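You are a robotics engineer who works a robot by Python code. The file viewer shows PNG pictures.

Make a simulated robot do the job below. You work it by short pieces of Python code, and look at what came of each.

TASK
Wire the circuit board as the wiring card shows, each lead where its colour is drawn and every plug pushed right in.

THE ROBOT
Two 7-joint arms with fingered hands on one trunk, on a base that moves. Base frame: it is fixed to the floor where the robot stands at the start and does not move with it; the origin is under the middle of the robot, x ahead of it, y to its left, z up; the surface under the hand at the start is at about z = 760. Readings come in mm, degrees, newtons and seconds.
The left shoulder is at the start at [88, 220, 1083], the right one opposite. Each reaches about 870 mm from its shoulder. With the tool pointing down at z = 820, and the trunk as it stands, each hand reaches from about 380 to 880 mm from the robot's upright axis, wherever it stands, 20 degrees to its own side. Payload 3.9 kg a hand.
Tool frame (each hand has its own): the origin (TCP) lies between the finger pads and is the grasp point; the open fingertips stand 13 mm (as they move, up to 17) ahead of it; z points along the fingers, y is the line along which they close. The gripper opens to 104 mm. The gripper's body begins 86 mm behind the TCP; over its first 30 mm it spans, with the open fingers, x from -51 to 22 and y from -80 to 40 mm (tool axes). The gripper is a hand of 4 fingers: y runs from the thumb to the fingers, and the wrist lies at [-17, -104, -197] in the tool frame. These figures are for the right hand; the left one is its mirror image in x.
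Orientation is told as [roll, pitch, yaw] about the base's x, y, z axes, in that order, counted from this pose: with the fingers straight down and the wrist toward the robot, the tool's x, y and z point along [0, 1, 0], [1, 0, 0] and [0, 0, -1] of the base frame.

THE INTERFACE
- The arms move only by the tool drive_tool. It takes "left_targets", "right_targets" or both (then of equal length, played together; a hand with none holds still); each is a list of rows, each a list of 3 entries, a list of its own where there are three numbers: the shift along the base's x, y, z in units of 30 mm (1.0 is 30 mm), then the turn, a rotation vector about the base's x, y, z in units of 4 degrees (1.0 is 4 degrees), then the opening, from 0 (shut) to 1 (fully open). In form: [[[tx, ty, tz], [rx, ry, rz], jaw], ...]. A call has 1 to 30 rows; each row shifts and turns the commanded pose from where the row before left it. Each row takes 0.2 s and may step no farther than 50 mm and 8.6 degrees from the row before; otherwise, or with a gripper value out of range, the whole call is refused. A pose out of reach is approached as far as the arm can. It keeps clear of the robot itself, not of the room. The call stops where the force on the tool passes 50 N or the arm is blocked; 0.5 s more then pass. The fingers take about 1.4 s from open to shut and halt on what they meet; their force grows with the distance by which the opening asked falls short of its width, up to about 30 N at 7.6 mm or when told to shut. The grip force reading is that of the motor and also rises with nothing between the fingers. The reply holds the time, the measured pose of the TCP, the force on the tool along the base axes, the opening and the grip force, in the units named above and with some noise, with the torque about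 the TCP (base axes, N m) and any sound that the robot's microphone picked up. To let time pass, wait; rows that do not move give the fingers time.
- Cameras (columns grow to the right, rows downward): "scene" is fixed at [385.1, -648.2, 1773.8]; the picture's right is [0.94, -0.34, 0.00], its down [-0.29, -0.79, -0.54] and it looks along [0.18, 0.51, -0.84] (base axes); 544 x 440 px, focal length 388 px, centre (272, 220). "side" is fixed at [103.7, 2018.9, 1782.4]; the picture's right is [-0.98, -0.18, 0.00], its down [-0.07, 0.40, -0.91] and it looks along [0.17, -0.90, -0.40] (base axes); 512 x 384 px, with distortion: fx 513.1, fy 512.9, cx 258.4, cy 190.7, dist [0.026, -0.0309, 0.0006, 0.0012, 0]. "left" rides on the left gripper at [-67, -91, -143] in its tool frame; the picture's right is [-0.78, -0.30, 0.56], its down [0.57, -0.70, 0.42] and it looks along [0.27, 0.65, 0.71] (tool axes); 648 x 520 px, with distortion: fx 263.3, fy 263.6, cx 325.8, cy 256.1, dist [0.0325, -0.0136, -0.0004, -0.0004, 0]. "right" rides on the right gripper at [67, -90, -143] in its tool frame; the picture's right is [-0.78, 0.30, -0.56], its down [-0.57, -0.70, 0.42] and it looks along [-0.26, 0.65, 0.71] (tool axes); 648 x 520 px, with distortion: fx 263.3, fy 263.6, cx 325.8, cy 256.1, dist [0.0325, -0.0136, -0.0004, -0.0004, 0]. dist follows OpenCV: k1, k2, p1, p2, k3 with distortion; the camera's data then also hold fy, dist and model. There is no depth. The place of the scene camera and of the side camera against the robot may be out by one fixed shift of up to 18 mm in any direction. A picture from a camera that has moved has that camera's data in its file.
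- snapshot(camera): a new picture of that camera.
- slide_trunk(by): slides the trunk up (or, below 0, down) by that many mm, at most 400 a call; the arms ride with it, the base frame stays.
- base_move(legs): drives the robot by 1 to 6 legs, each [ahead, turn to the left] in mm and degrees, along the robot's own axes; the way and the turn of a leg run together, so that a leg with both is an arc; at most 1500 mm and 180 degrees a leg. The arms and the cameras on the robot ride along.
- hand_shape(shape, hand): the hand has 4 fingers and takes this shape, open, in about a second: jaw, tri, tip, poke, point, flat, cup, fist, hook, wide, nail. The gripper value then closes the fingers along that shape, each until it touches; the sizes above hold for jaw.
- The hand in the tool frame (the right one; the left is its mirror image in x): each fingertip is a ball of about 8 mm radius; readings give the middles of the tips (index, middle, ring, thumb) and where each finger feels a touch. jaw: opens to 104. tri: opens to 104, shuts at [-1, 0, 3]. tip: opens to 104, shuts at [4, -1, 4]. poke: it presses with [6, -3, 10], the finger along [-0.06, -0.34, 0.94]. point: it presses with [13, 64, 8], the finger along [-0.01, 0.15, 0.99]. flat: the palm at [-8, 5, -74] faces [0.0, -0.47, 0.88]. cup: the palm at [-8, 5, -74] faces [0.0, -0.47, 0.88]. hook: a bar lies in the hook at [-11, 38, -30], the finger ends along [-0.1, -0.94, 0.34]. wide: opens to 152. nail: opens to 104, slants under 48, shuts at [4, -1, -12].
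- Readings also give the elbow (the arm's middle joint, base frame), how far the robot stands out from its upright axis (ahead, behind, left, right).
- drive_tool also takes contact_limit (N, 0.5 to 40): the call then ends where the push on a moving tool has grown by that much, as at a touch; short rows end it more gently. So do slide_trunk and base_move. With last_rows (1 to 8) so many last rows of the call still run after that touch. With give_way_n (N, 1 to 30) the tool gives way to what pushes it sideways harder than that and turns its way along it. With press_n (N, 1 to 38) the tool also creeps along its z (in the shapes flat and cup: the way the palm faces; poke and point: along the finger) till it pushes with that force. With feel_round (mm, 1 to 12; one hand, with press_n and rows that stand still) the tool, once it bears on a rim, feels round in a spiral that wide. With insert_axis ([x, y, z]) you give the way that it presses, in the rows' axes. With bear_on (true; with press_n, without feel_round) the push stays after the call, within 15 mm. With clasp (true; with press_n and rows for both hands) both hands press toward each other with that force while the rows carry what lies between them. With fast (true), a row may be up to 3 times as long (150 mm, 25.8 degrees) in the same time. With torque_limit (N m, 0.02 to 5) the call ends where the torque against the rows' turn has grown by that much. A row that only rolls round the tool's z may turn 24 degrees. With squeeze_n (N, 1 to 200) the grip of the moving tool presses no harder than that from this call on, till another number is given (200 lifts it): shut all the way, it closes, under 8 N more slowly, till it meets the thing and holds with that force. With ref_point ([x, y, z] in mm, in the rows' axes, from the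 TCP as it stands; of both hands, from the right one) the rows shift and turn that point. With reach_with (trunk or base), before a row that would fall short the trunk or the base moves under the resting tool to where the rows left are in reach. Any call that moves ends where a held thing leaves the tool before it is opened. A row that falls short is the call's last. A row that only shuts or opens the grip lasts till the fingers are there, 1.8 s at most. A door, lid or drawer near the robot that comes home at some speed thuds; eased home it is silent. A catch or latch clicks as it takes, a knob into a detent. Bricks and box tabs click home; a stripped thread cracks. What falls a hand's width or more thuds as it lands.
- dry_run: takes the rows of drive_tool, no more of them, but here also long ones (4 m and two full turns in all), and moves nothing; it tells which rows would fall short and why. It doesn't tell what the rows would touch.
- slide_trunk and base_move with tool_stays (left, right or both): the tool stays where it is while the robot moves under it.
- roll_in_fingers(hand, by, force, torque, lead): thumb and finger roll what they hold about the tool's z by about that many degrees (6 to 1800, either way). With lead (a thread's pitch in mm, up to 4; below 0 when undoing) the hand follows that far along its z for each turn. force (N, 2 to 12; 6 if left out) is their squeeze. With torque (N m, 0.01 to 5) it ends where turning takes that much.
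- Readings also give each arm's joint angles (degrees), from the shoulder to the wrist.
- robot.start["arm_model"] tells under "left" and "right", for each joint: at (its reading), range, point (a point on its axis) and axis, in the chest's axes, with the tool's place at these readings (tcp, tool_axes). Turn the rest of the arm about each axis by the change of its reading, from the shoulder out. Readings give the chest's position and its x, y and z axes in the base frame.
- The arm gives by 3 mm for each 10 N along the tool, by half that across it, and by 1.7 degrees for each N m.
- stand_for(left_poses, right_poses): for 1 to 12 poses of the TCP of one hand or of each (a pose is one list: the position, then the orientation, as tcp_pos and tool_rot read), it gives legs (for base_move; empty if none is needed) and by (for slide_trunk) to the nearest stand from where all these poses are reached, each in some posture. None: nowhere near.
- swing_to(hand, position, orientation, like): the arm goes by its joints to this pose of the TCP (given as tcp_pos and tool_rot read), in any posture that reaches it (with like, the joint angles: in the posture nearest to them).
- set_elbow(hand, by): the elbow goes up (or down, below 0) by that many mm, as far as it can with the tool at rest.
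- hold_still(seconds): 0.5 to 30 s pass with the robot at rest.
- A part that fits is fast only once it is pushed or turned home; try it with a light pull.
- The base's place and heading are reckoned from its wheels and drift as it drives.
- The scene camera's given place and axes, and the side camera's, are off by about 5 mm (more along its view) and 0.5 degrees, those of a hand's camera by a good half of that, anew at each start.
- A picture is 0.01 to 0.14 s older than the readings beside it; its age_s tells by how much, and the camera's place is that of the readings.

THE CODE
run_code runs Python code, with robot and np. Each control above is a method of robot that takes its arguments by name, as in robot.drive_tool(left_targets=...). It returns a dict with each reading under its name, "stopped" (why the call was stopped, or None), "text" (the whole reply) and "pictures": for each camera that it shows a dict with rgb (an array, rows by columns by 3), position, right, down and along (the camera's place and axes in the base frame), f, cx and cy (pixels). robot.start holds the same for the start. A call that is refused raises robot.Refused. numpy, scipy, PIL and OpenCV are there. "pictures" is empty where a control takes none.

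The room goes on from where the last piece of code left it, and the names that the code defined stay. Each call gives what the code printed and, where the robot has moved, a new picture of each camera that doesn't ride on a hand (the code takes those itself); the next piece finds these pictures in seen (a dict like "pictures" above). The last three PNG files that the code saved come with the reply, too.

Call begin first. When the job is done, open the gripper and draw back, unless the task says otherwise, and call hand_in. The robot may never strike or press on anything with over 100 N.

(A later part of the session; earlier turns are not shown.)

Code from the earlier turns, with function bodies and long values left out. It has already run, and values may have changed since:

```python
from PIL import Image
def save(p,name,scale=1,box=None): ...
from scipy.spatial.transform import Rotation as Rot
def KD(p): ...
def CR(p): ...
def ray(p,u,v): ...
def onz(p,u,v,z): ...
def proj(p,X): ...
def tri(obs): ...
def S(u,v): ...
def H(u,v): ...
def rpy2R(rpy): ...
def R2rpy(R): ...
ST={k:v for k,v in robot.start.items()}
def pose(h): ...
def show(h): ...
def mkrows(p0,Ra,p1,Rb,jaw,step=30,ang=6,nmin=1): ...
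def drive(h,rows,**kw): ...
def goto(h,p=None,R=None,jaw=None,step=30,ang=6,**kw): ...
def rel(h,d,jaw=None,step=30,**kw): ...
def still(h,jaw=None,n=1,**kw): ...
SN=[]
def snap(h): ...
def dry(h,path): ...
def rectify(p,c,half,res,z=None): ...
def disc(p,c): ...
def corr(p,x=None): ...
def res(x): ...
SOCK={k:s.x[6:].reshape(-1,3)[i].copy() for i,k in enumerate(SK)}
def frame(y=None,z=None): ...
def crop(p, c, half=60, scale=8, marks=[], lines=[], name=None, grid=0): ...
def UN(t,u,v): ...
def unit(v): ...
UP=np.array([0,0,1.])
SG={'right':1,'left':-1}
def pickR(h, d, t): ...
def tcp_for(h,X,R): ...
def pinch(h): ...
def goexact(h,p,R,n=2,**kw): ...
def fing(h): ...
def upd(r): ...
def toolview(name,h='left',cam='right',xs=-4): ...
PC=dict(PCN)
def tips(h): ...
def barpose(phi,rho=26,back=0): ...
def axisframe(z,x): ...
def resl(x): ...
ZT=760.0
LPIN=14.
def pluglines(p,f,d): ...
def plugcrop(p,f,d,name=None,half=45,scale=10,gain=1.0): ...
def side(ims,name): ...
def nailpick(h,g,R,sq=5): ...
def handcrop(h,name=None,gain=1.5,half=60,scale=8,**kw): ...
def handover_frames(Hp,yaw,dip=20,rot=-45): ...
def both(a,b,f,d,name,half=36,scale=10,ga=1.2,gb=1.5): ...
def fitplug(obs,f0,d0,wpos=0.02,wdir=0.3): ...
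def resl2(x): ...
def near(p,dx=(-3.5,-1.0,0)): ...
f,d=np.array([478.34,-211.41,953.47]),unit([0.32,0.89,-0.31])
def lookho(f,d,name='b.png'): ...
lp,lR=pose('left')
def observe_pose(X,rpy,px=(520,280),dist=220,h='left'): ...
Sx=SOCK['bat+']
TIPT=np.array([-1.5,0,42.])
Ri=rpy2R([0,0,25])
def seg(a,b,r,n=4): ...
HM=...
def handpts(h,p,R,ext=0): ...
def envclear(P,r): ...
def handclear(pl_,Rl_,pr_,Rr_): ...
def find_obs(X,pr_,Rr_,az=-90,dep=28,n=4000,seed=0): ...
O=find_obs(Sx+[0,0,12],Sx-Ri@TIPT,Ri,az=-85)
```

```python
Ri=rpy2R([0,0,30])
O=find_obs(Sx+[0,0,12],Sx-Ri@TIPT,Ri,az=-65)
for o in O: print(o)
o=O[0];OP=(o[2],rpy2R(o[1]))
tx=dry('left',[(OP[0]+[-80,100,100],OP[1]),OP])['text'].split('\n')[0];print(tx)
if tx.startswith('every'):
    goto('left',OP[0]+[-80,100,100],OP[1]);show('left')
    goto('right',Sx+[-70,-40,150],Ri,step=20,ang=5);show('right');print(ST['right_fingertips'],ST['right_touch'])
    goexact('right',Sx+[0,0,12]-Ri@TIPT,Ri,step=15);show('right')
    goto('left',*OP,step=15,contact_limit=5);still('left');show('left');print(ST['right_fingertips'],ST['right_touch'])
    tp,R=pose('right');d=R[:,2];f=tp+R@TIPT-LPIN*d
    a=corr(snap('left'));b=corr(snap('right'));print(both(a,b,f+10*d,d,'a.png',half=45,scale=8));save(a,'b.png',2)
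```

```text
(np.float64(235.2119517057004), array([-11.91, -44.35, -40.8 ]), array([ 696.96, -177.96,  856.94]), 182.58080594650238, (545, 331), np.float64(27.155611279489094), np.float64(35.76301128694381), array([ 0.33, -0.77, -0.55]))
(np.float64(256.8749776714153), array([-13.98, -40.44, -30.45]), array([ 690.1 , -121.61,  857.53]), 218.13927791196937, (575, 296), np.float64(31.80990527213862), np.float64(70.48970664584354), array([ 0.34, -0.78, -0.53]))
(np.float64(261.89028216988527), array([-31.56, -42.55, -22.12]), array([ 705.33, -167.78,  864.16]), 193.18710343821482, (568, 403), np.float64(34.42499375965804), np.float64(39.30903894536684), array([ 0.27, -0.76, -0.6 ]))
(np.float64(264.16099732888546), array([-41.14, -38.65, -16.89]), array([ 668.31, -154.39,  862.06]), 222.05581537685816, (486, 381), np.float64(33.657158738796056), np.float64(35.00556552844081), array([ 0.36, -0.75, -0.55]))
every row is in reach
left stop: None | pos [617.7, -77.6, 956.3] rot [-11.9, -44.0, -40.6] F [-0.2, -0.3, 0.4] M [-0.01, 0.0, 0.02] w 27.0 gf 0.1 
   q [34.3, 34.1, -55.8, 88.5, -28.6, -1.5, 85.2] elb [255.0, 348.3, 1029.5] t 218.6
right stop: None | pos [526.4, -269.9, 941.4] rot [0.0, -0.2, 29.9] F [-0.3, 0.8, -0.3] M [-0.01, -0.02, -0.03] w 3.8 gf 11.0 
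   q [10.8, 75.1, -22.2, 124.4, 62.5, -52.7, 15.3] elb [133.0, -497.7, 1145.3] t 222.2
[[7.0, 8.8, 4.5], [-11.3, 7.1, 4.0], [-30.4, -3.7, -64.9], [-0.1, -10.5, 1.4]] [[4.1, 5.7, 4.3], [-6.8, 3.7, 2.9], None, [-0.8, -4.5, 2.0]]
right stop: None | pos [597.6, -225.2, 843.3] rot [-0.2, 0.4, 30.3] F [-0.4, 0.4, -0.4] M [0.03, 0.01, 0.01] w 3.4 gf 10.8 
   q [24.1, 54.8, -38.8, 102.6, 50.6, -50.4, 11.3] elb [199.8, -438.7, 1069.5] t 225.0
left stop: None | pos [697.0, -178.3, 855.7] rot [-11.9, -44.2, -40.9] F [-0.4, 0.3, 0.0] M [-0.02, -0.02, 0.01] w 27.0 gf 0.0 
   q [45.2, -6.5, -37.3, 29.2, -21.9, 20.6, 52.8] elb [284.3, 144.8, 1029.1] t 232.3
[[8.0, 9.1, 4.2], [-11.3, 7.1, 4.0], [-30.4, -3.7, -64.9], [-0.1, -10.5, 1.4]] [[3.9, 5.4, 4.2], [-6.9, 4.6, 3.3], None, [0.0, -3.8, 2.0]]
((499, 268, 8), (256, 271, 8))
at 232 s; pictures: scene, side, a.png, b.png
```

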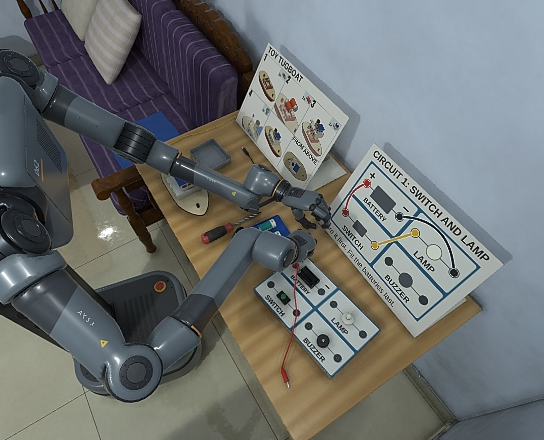

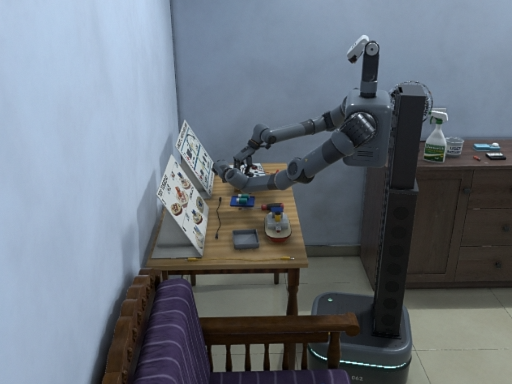

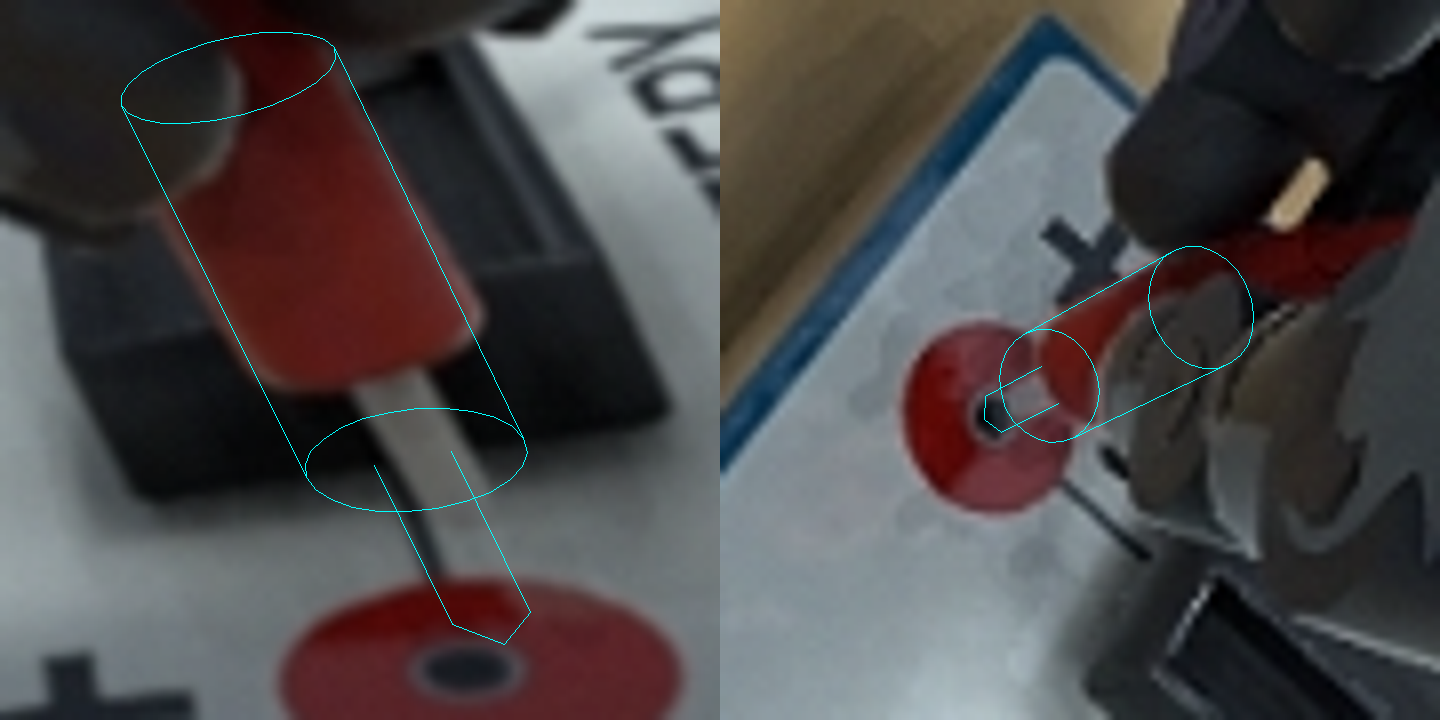

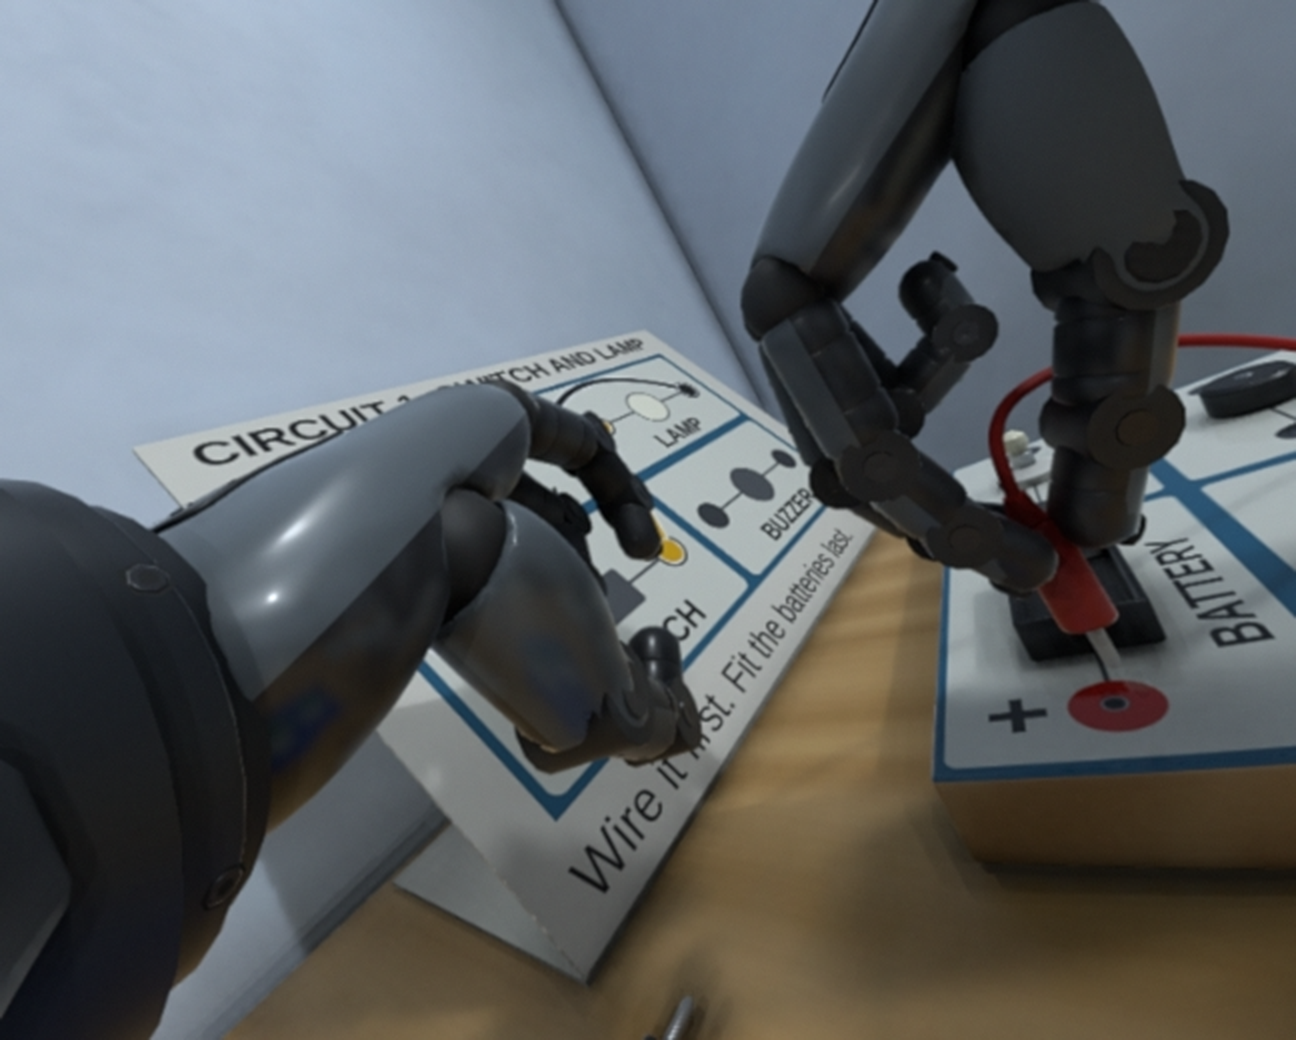

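```python
def reg(p,X,uv):
    o,v=ray(p,*uv);q=dict(p);w=np.array(X)-o;sh=w-v*(w@v);q['position']=o+sh;print('shift',sh);return q
t1,t2=(499,268,8),(256,271,8)
a2=reg(a,Sx,UN(t1,467,670));b2=reg(b,Sx,UN(t2,272,417))
obs=[(a2,'edge',UN(t1,255,365)),(a2,'edge',UN(t1,160,212)),(a2,'edge',UN(t1,485,305)),(a2,'edge',UN(t1,345,80)),(a2,'front',UN(t1,370,342)),(a2,'axis',UN(t1,455,490)),(b2,'front',UN(t2,366,362)),(b2,'edge',UN(t2,345,312)),(b2,'edge',UN(t2,420,268)),(b2,'axis',UN(t2,290,402))]
f,d=fitplug(obs,f,d,wdir=3);tip=f+LPIN*d;print(f,d,'tip-sock',tip-Sx,'tool',R.T@(tip-tp),R.T@d)
both(a2,b2,f,d,'a.png',half=45,scale=8)
```

```text
shift [-1.53 -1.57  1.14]
shift [-0.33 -0.58 -0.16]
res [ 0.3  0.5  0.6  0.3  0.1  0.1 -0.1 -0.   0.2 -0.2  0.1 -0.3 -0.  -0.1]
[ 595.81 -227.07  815.83] [-0.08  0.01 -1.  ] tip-sock [-4.53  0.95 11.23] tool [ 0.47 -3.28 41.24] [ 0.05 -0.06  1.  ]
at 232 s; pictures: a.png
```

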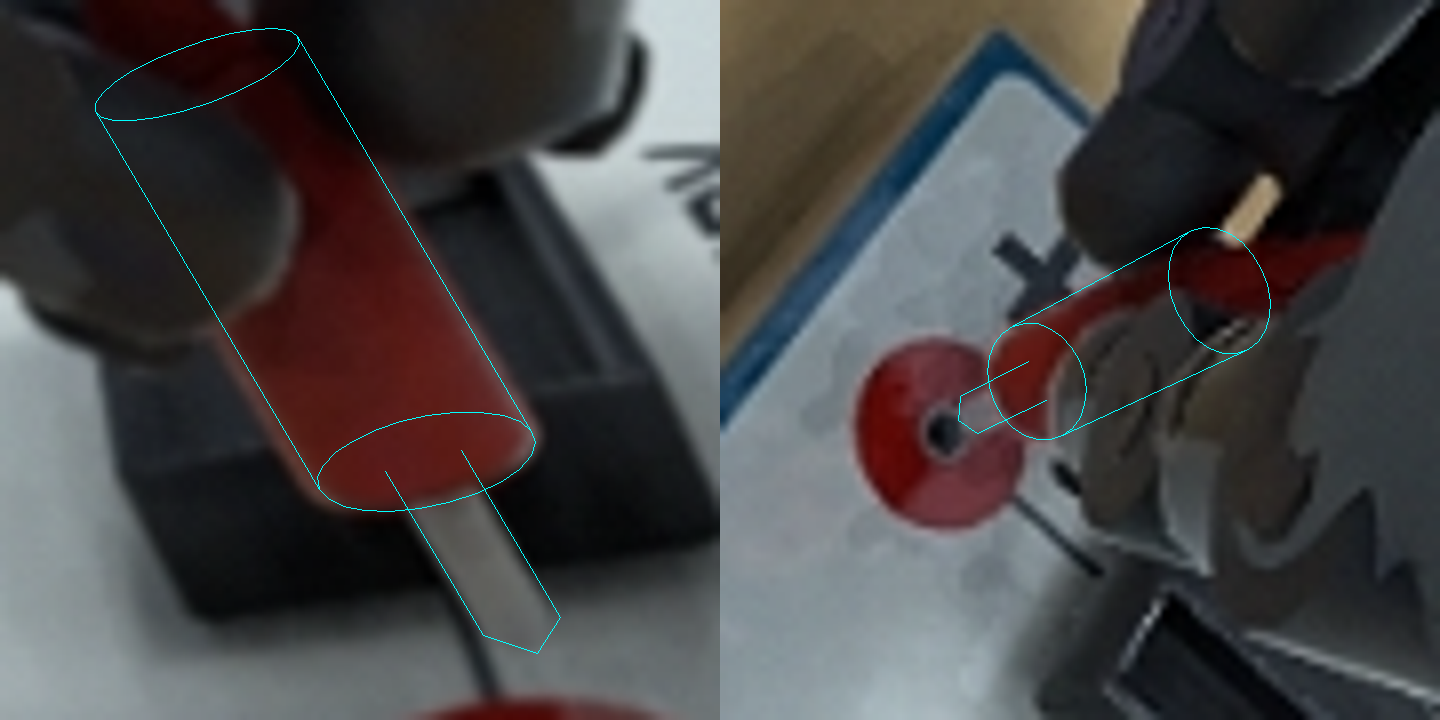

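```python
RB=6.0;ZA=766.0
def align_rot(d,want=-UP):
    ax=np.cross(d,want);s_=np.linalg.norm(ax);return Rot.from_rotvec(ax/max(s_,1e-9)*np.arcsin(min(s_,1))).as_matrix()
def setgrip(f,d):
    global TIPT,DT
    tp,R=pose('right');TIPT=R.T@(f+LPIN*d-tp);DT=R.T@d
def over(S_,hgt,**kw):
    tp,R=pose('right');R2=align_rot(R@DT)@R
    return goexact('right',S_+[0,0,hgt]-R2@TIPT,R2,n=3,**kw)
def looksock(S_,name='a.png',half=40,scale=9,sh=None):
    tp,R=pose('right');d=R@DT;f=tp+R@TIPT-LPIN*d
    a=corr(snap('left'));b=corr(snap('right'))
    if sh is not None: a['position']=a['position']+sh[0];b['position']=b['position']+sh[1]
    ims=[];ts=[]
    for p,g_ in((a,1.3),(b,1.4)):
        q=dict(p);q['rgb']=np.clip(p['rgb']*g_,0,255)
        im,t=crop(q,proj(p,S_+[0,0,12])[0],half,scale,marks=[S_],lines=pluglines(p,f,d));ims.append(im);ts.append(t)
    side(ims,name);print(ts,'tip-sock',f+LPIN*d-S_);return a,b,ts[0],ts[1],f,d
setgrip(f,d);SH=(a2['position']-a['position'],b2['position']-b['position'])
over(Sx,3.5,step=5);still('right');show('right')
a,b,t1,t2,f,d=looksock(Sx,sh=SH)
```

```text
right stop: None | pos [599.5, -226.7, 835.2] rot [-3.4, -3.2, 30.4] F [0.0, 0.5, 0.2] M [0.02, -0.02, 0.01] w 3.1 gf 11.0 
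   q [21.0, 54.1, -38.8, 103.4, 43.4, -46.0, 12.8] elb [187.6, -436.5, 1061.6] t 234.3
[(507, 291, 9), (256, 278, 9)] tip-sock [ 0.47 -1.03  3.23]
at 234 s; pictures: scene, side, a.png
```

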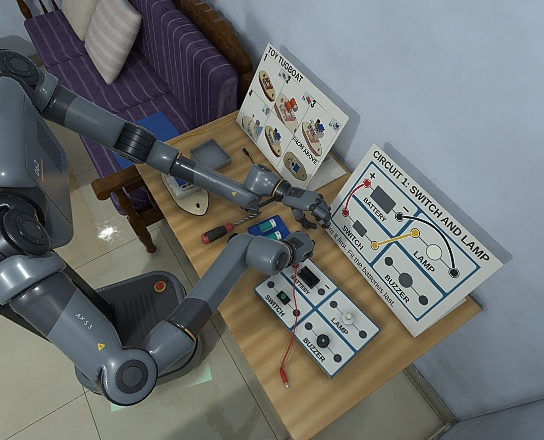

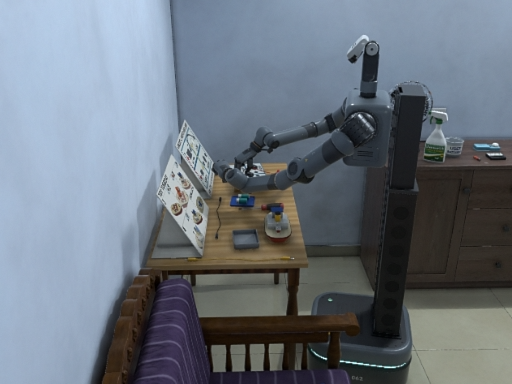

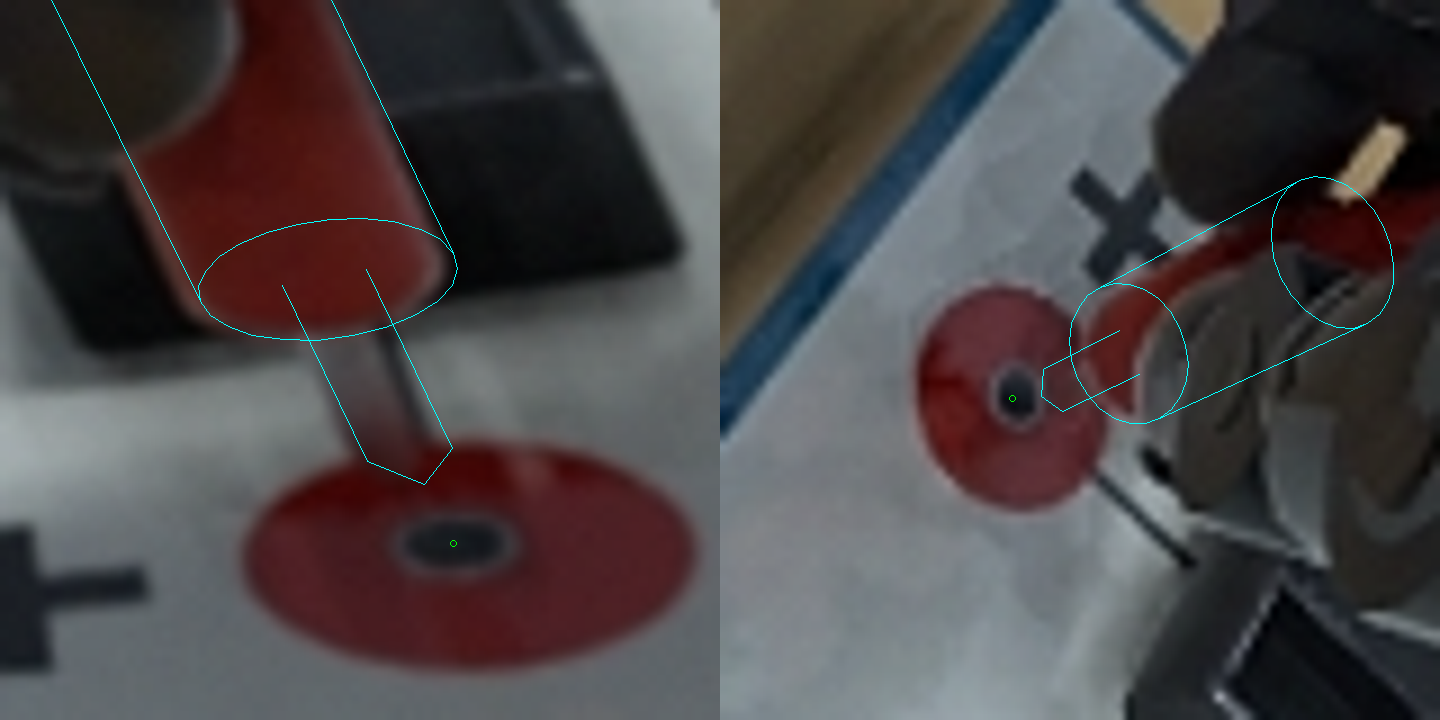

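```python
def tipnow():
    tp,R=pose('right');return tp+R@TIPT
rel('right',[-1.0,1.1,0]);still('right');print(tipnow()-Sx)
for i in range(3):
    r=rel('right',[0,0,-3],step=1,contact_limit=4);print(tipnow()-Sx,ST['right_ft_force'],r.get('sound'),[k for k in r if 'sound' in k or 'hear' in k])
    if r['stopped']:break
print(ST['right_fingertips'],ST['right_touch'])
a,b,t1,t2,f,d=looksock(Sx,sh=SH)
```

```text
[-0.99  0.13  2.53]
[-0.99  0.03  0.93] [-0.6, 1.0, -0.5] None []
[-1.49 -0.37 -2.87] [-0.2, 0.2, 0.3] None []
[-2.63  0.27 -4.87] [0.4, 0.7, 2.2] None []
[[7.5, 8.5, 3.3], [-11.5, 5.9, 3.3], [-30.4, -3.7, -64.9], [-0.1, -10.5, 1.4]] [[3.6, 4.1, 3.7], [-6.7, 3.6, 2.8], None, [-0.4, -3.7, 2.2]]
[(507, 291, 9), (264, 276, 9)] tip-sock [-2.63  0.27 -4.87]
at 238 s; pictures: scene, side, a.png
```

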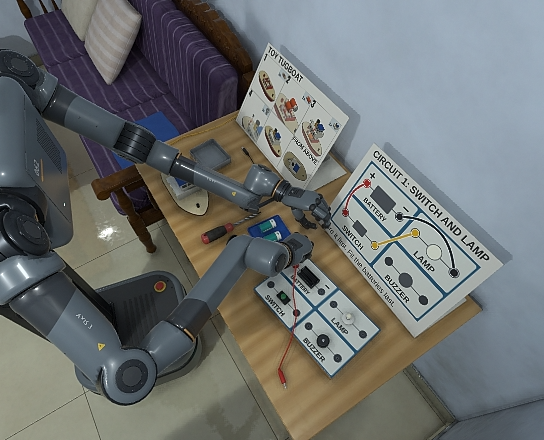

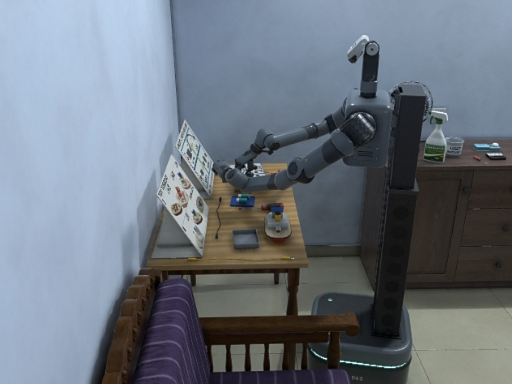

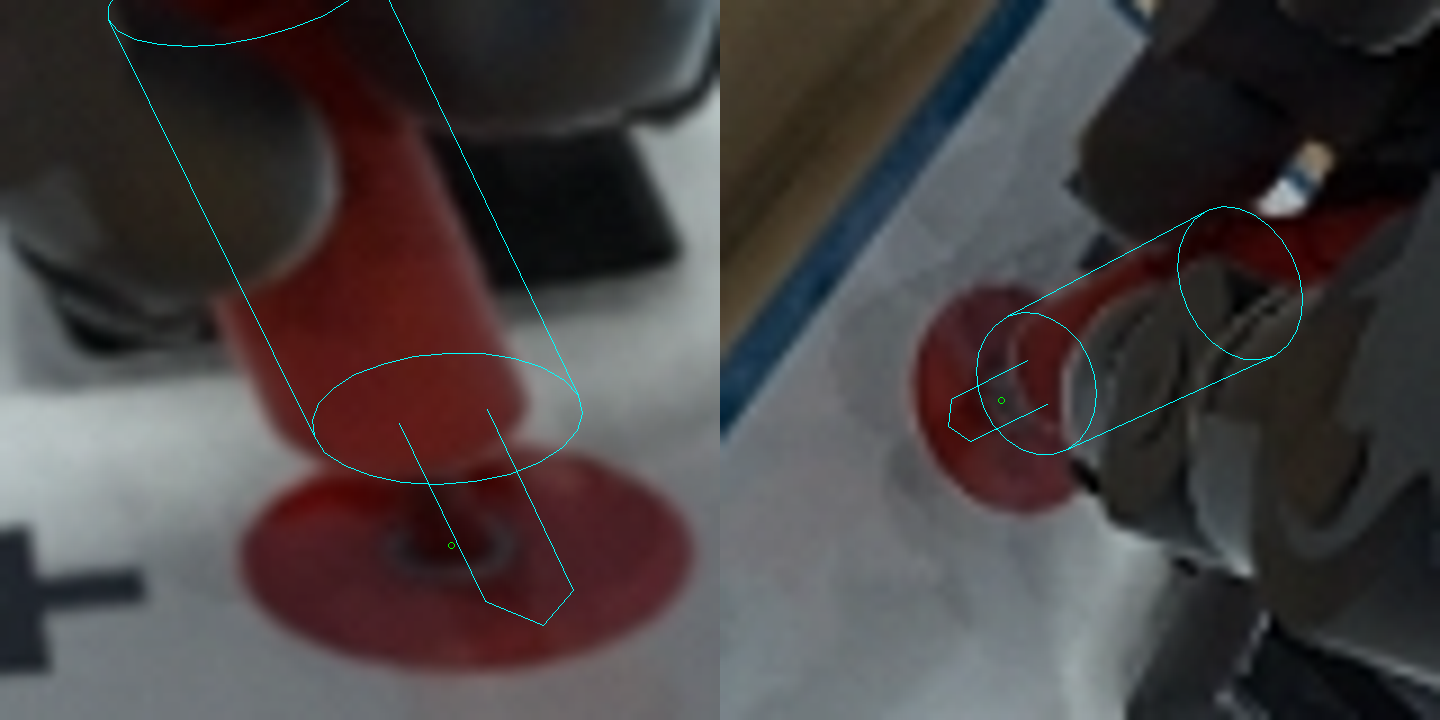

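```python
rel('right',[1.2,0,0]);print(tipnow()-Sx,ST['right_ft_force'])
for i in range(2):
    r=still('right',n=8,press_n=8,insert_axis=[0,0,-1]);print(tipnow()-Sx,ST['right_ft_force'],ST['right_fingertips'],ST['right_touch'],ST['right_finger_force'])
print(r['text'][-500:])
a,b,t1,t2,f,d=looksock(Sx,sh=SH)
```

```text
[-1.06  0.13 -5.87] [-1.0, 0.1, 1.2]
[ -0.    -0.06 -10.77] [-1.3, 1.1, 7.6] [[7.5, 8.5, 3.3], [-11.5, 5.9, 3.3], [-30.4, -3.7, -64.9], [-0.1, -10.5, 1.4]] [[3.9, 3.2, 4.7], [-7.0, 2.9, 3.0], None, [-0.3, -4.5, 2.9]] 16.4
[  0.43   0.08 -10.77] [-1.5, -0.9, 7.7] [[7.5, 8.5, 3.3], [-11.5, 5.9, 3.3], [-30.4, -3.7, -64.9], [-0.1, -10.5, 1.4]] [[3.8, 4.4, 4.1], [-6.6, 3.0, 3.3], None, [-0.7, -3.7, 2.8]] 15.7
4.9], [-0.1, -10.5, 1.4]]
right_touch: [[3.8, 4.4, 4.1], [-6.6, 3.0, 3.3], -, [-0.7, -3.7, 2.8]]
right_joint angles: [20.6, 52.5, -39.7, 101.4, 42.0, -44.4, 12.4]
right_elbow: [185.2, -434.4, 1052.6]
right joints allow a turn about the tool's z of: [190.0, -180.0]
trunk travel left (down, up): [-674.0, 266.0]
robot x, y, heading: [0.9, 0.1, 0.1]
stands out: [737.0, 235.0, 296.0, 513.0]
chest position: [-0.7, 1.2, 1221.5]
chest axes: [[1.0, 0.0, 0.001], [0.0, 1.0, -0.0002], [-0.001, 0.0002, 1.0]]
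[(508, 292, 9), (268, 275, 9)] tip-sock [  0.43   0.08 -10.77]
at 243 s; pictures: scene, side, a.png
```

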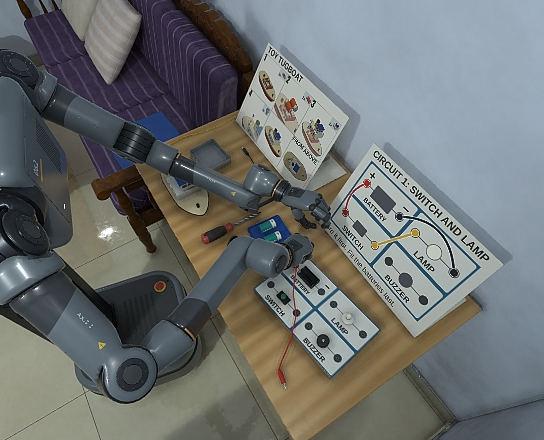

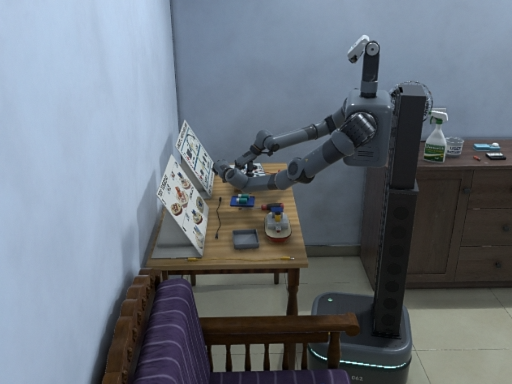

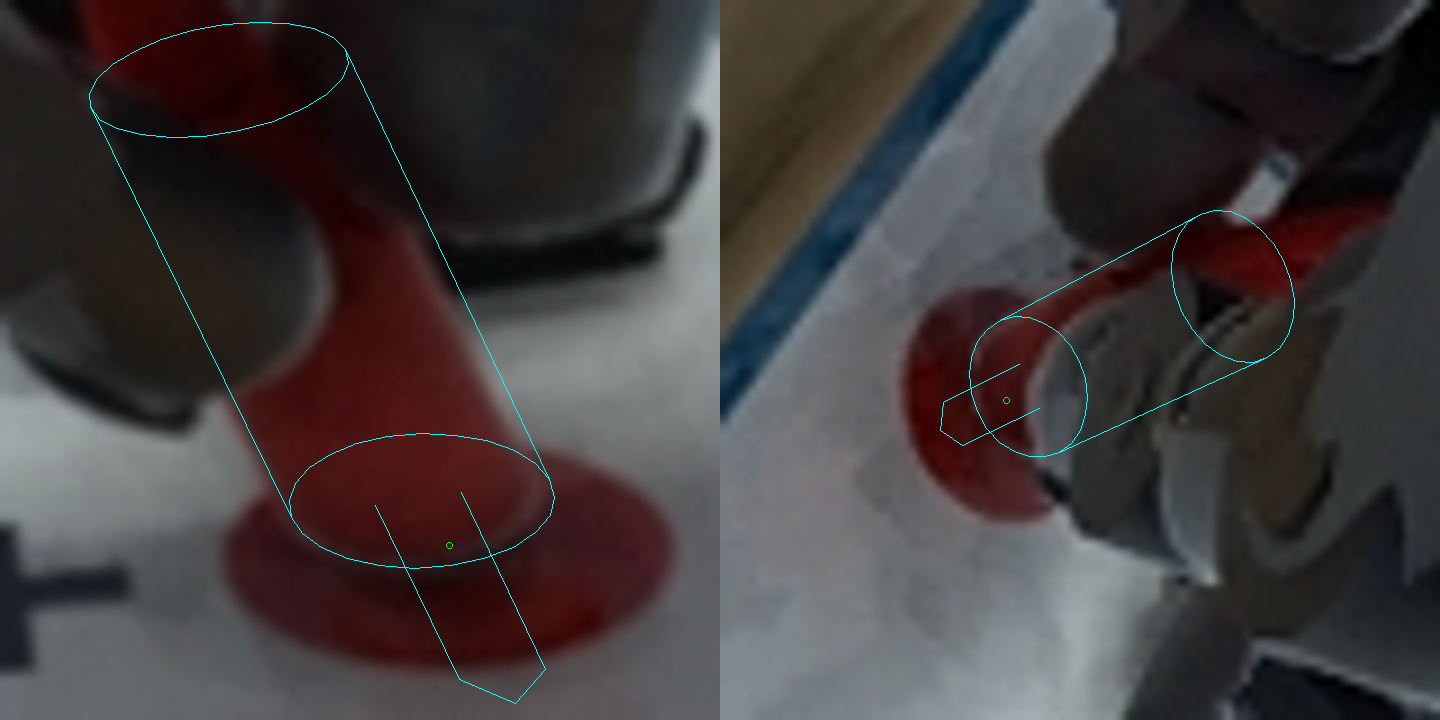

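```python
def snd(r):
    return [l for l in r['text'].split('\n') if not l.startswith(('left','right','time','trunk','robot','stands','chest'))]
still('right',0.0,n=2,squeeze_n=25)
for F in (13,18):
    r=still('right',n=8,press_n=F,insert_axis=[0,0,-1]);print(F,tipnow()-Sx,ST['right_ft_force'],ST['right_fingertips'],ST['right_touch'],ST['right_finger_force'],snd(r))
    if (tipnow()-Sx)[2]<-15:break
a,b,t1,t2,f,d=looksock(Sx,sh=SH)
```

```text
13 [  0.32  -1.01 -14.87] [-2.0, -0.2, 13.0] [[7.5, 8.5, 3.3], [-11.5, 5.9, 3.3], [-30.4, -3.7, -64.9], [-0.3, -9.0, 1.8]] [[4.2, 5.0, 5.0], [-8.0, 3.8, 3.2], None, [0.0, -3.1, 2.0]] 24.9 ['heard: snap']
18 [  0.62  -0.94 -15.37] [-5.7, -1.1, 17.9] [[7.5, 8.5, 3.3], [-11.5, 5.9, 3.3], [-30.4, -3.7, -64.9], [-0.1, -9.7, 1.2]] [[4.7, 3.6, 3.7], [-6.6, 3.9, 2.4], None, [0.8, -3.7, 2.3]] 25.4 []
[(503, 294, 9), (270, 272, 9)] tip-sock [  0.62  -0.94 -15.37]
at 247 s; pictures: scene, side, a.png
```

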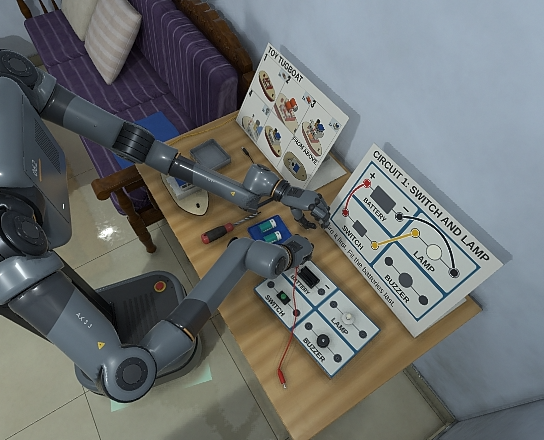

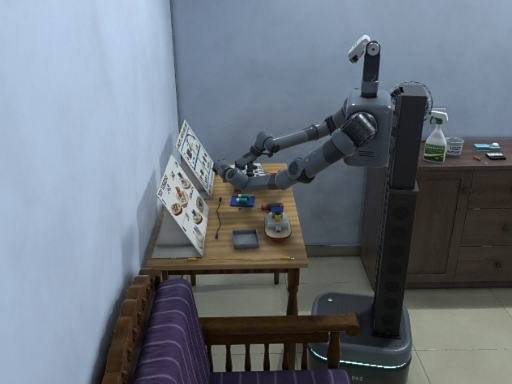

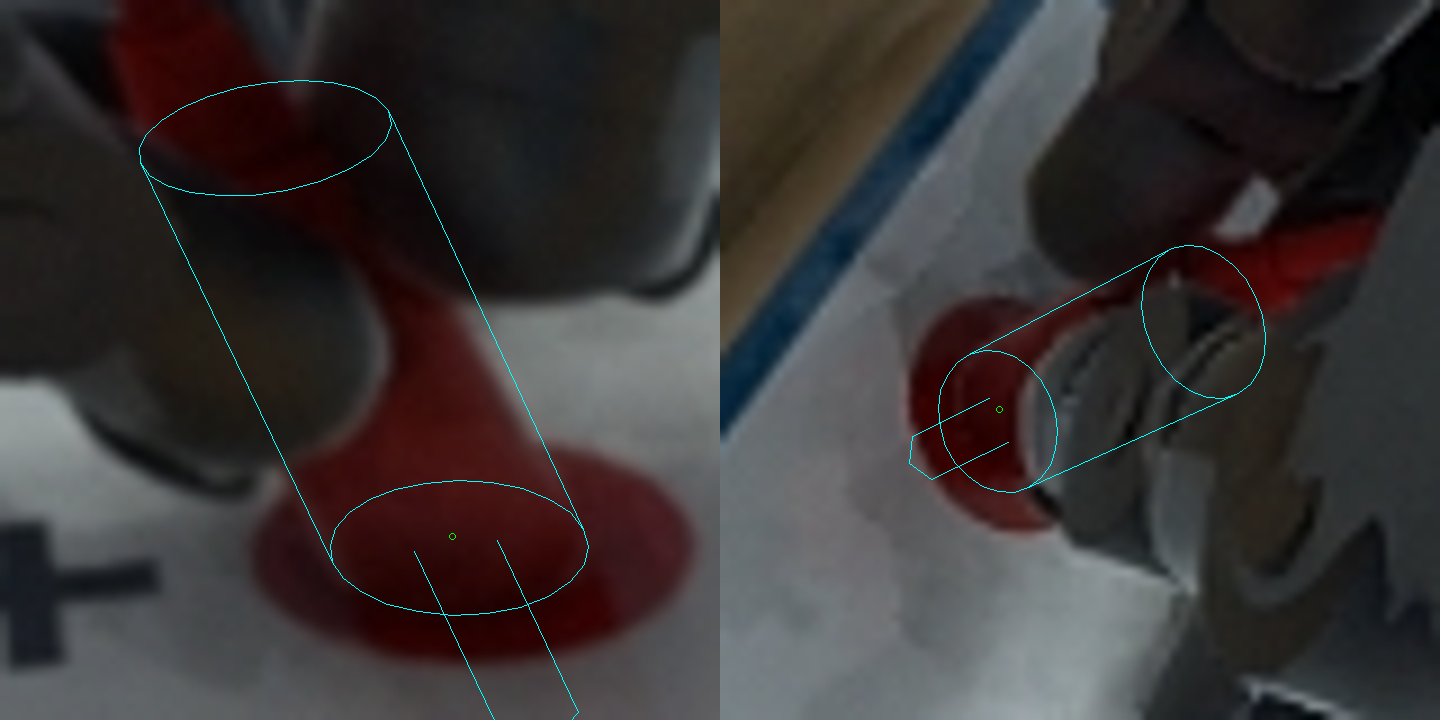

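```python
still('right',0.28,n=3);rel('right',[0,0,25],step=6,contact_limit=4);rel('right',[0,0,60],step=12);show('right');print(ST['right_touch'])
a=corr(snap('left'));b=corr(snap('right'));save(a,'a.png',2);save(b,'b.png',2);save(snap('scene'),'s.png',4,(170,220,400,420))
```

```text
right stop: None | pos [598.8, -226.3, 890.8] rot [-3.0, -3.4, 30.5] F [-0.1, 0.3, 0.5] M [0.01, 0.02, 0.01] w 29.7 gf 0.1 
   q [22.8, 57.9, -35.3, 109.4, 47.9, -51.6, 14.1] elb [191.3, -449.9, 1080.4] t 252.7
None
at 253 s; pictures: scene, side, a.png, b.png, s.png
```

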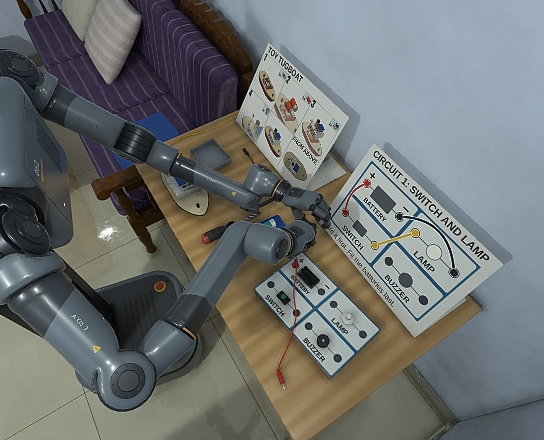

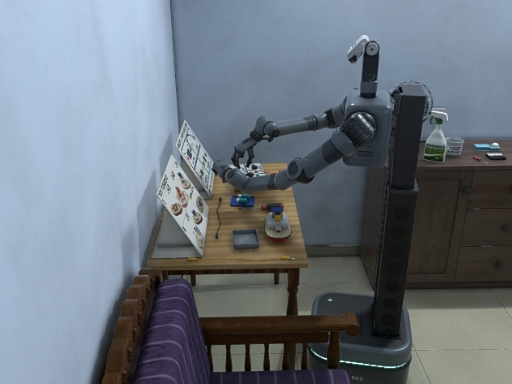

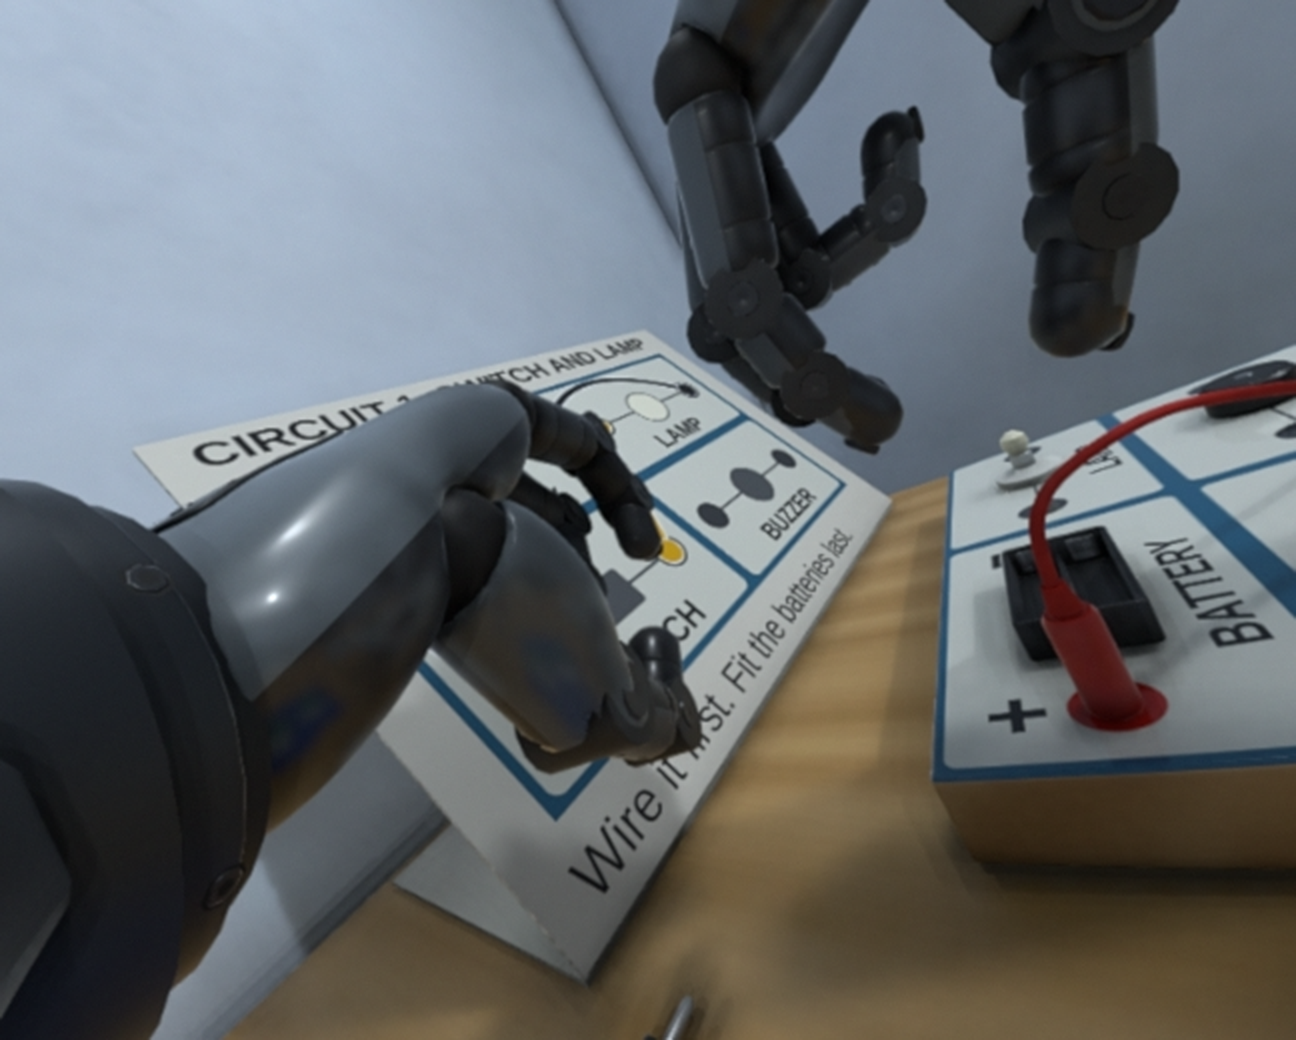

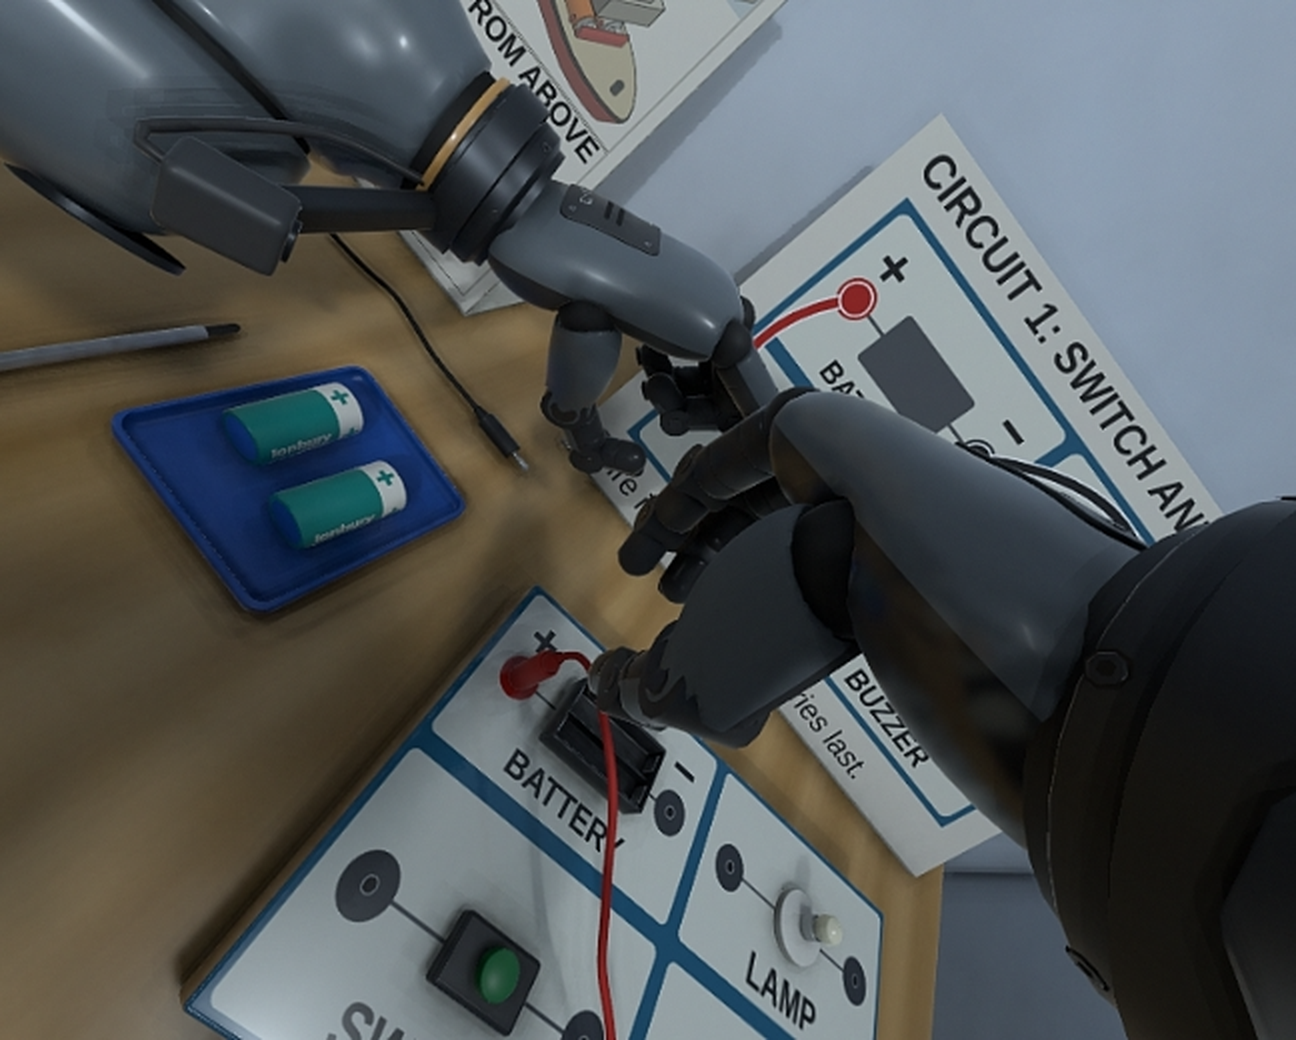

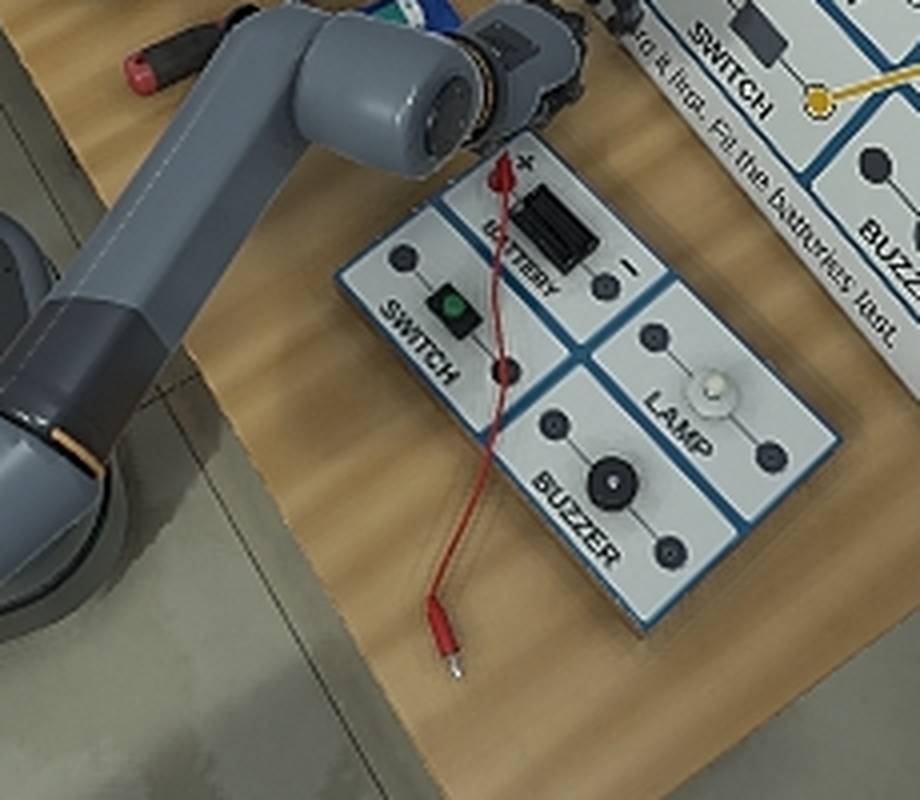

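```python
LP=(np.array([520,50,1020.]),rpy2R([-10,-10,-20]))
goto('left',OP[0]+[-80,100,100],OP[1]);goto('left',*LP)
rel('right',[0,0,50]);upd(robot.hand_shape(shape='nail',hand='right'));still('right',0.25,n=3)
d=unit([0.2,-0.98,0]);g=np.array([462,-470,ZA]);Rg=pickR('right',d,-0.01);print(R2rpy(Rg))
goto('right',tcp_for('right',g+[0,0,170],Rg),Rg);goto('right',tcp_for('right',g+[5,-40,50],Rg),Rg);still('right');show('right')
def topview(p,c,half=40,res=0.1,name=None,gain=1.4):
    im=rectify(p,np.r_[c[:2],ZA],half,res);im=Image.fromarray(np.clip(im*gain,0,255).astype(np.uint8))
    if name:im.save(name)
    return im,(c[0]+half,c[1]+half,res)
def TV(t,u,v): return np.array([t[0]-v*t[2],t[1]-u*t[2],ZA])
a=corr(snap('right'));im,tv=topview(a,g,name='a.png');print(tv)
```

```text
[ 0.88 -3.03 -4.78]
right stop: None | pos [468.2, -515.6, 803.3] rot [0.9, -3.1, -4.7] F [1.0, 0.3, 0.7] M [-0.01, -0.02, 0.03] w 26.4 gf 0.1 
   q [-20.6, 66.0, -5.8, 102.2, 47.4, -31.7, 22.5] elb [23.7, -484.1, 1107.4] t 264.9
(np.float64(502.0), np.float64(-430.0), 0.1)
at 265 s; pictures: scene, side, a.png
```

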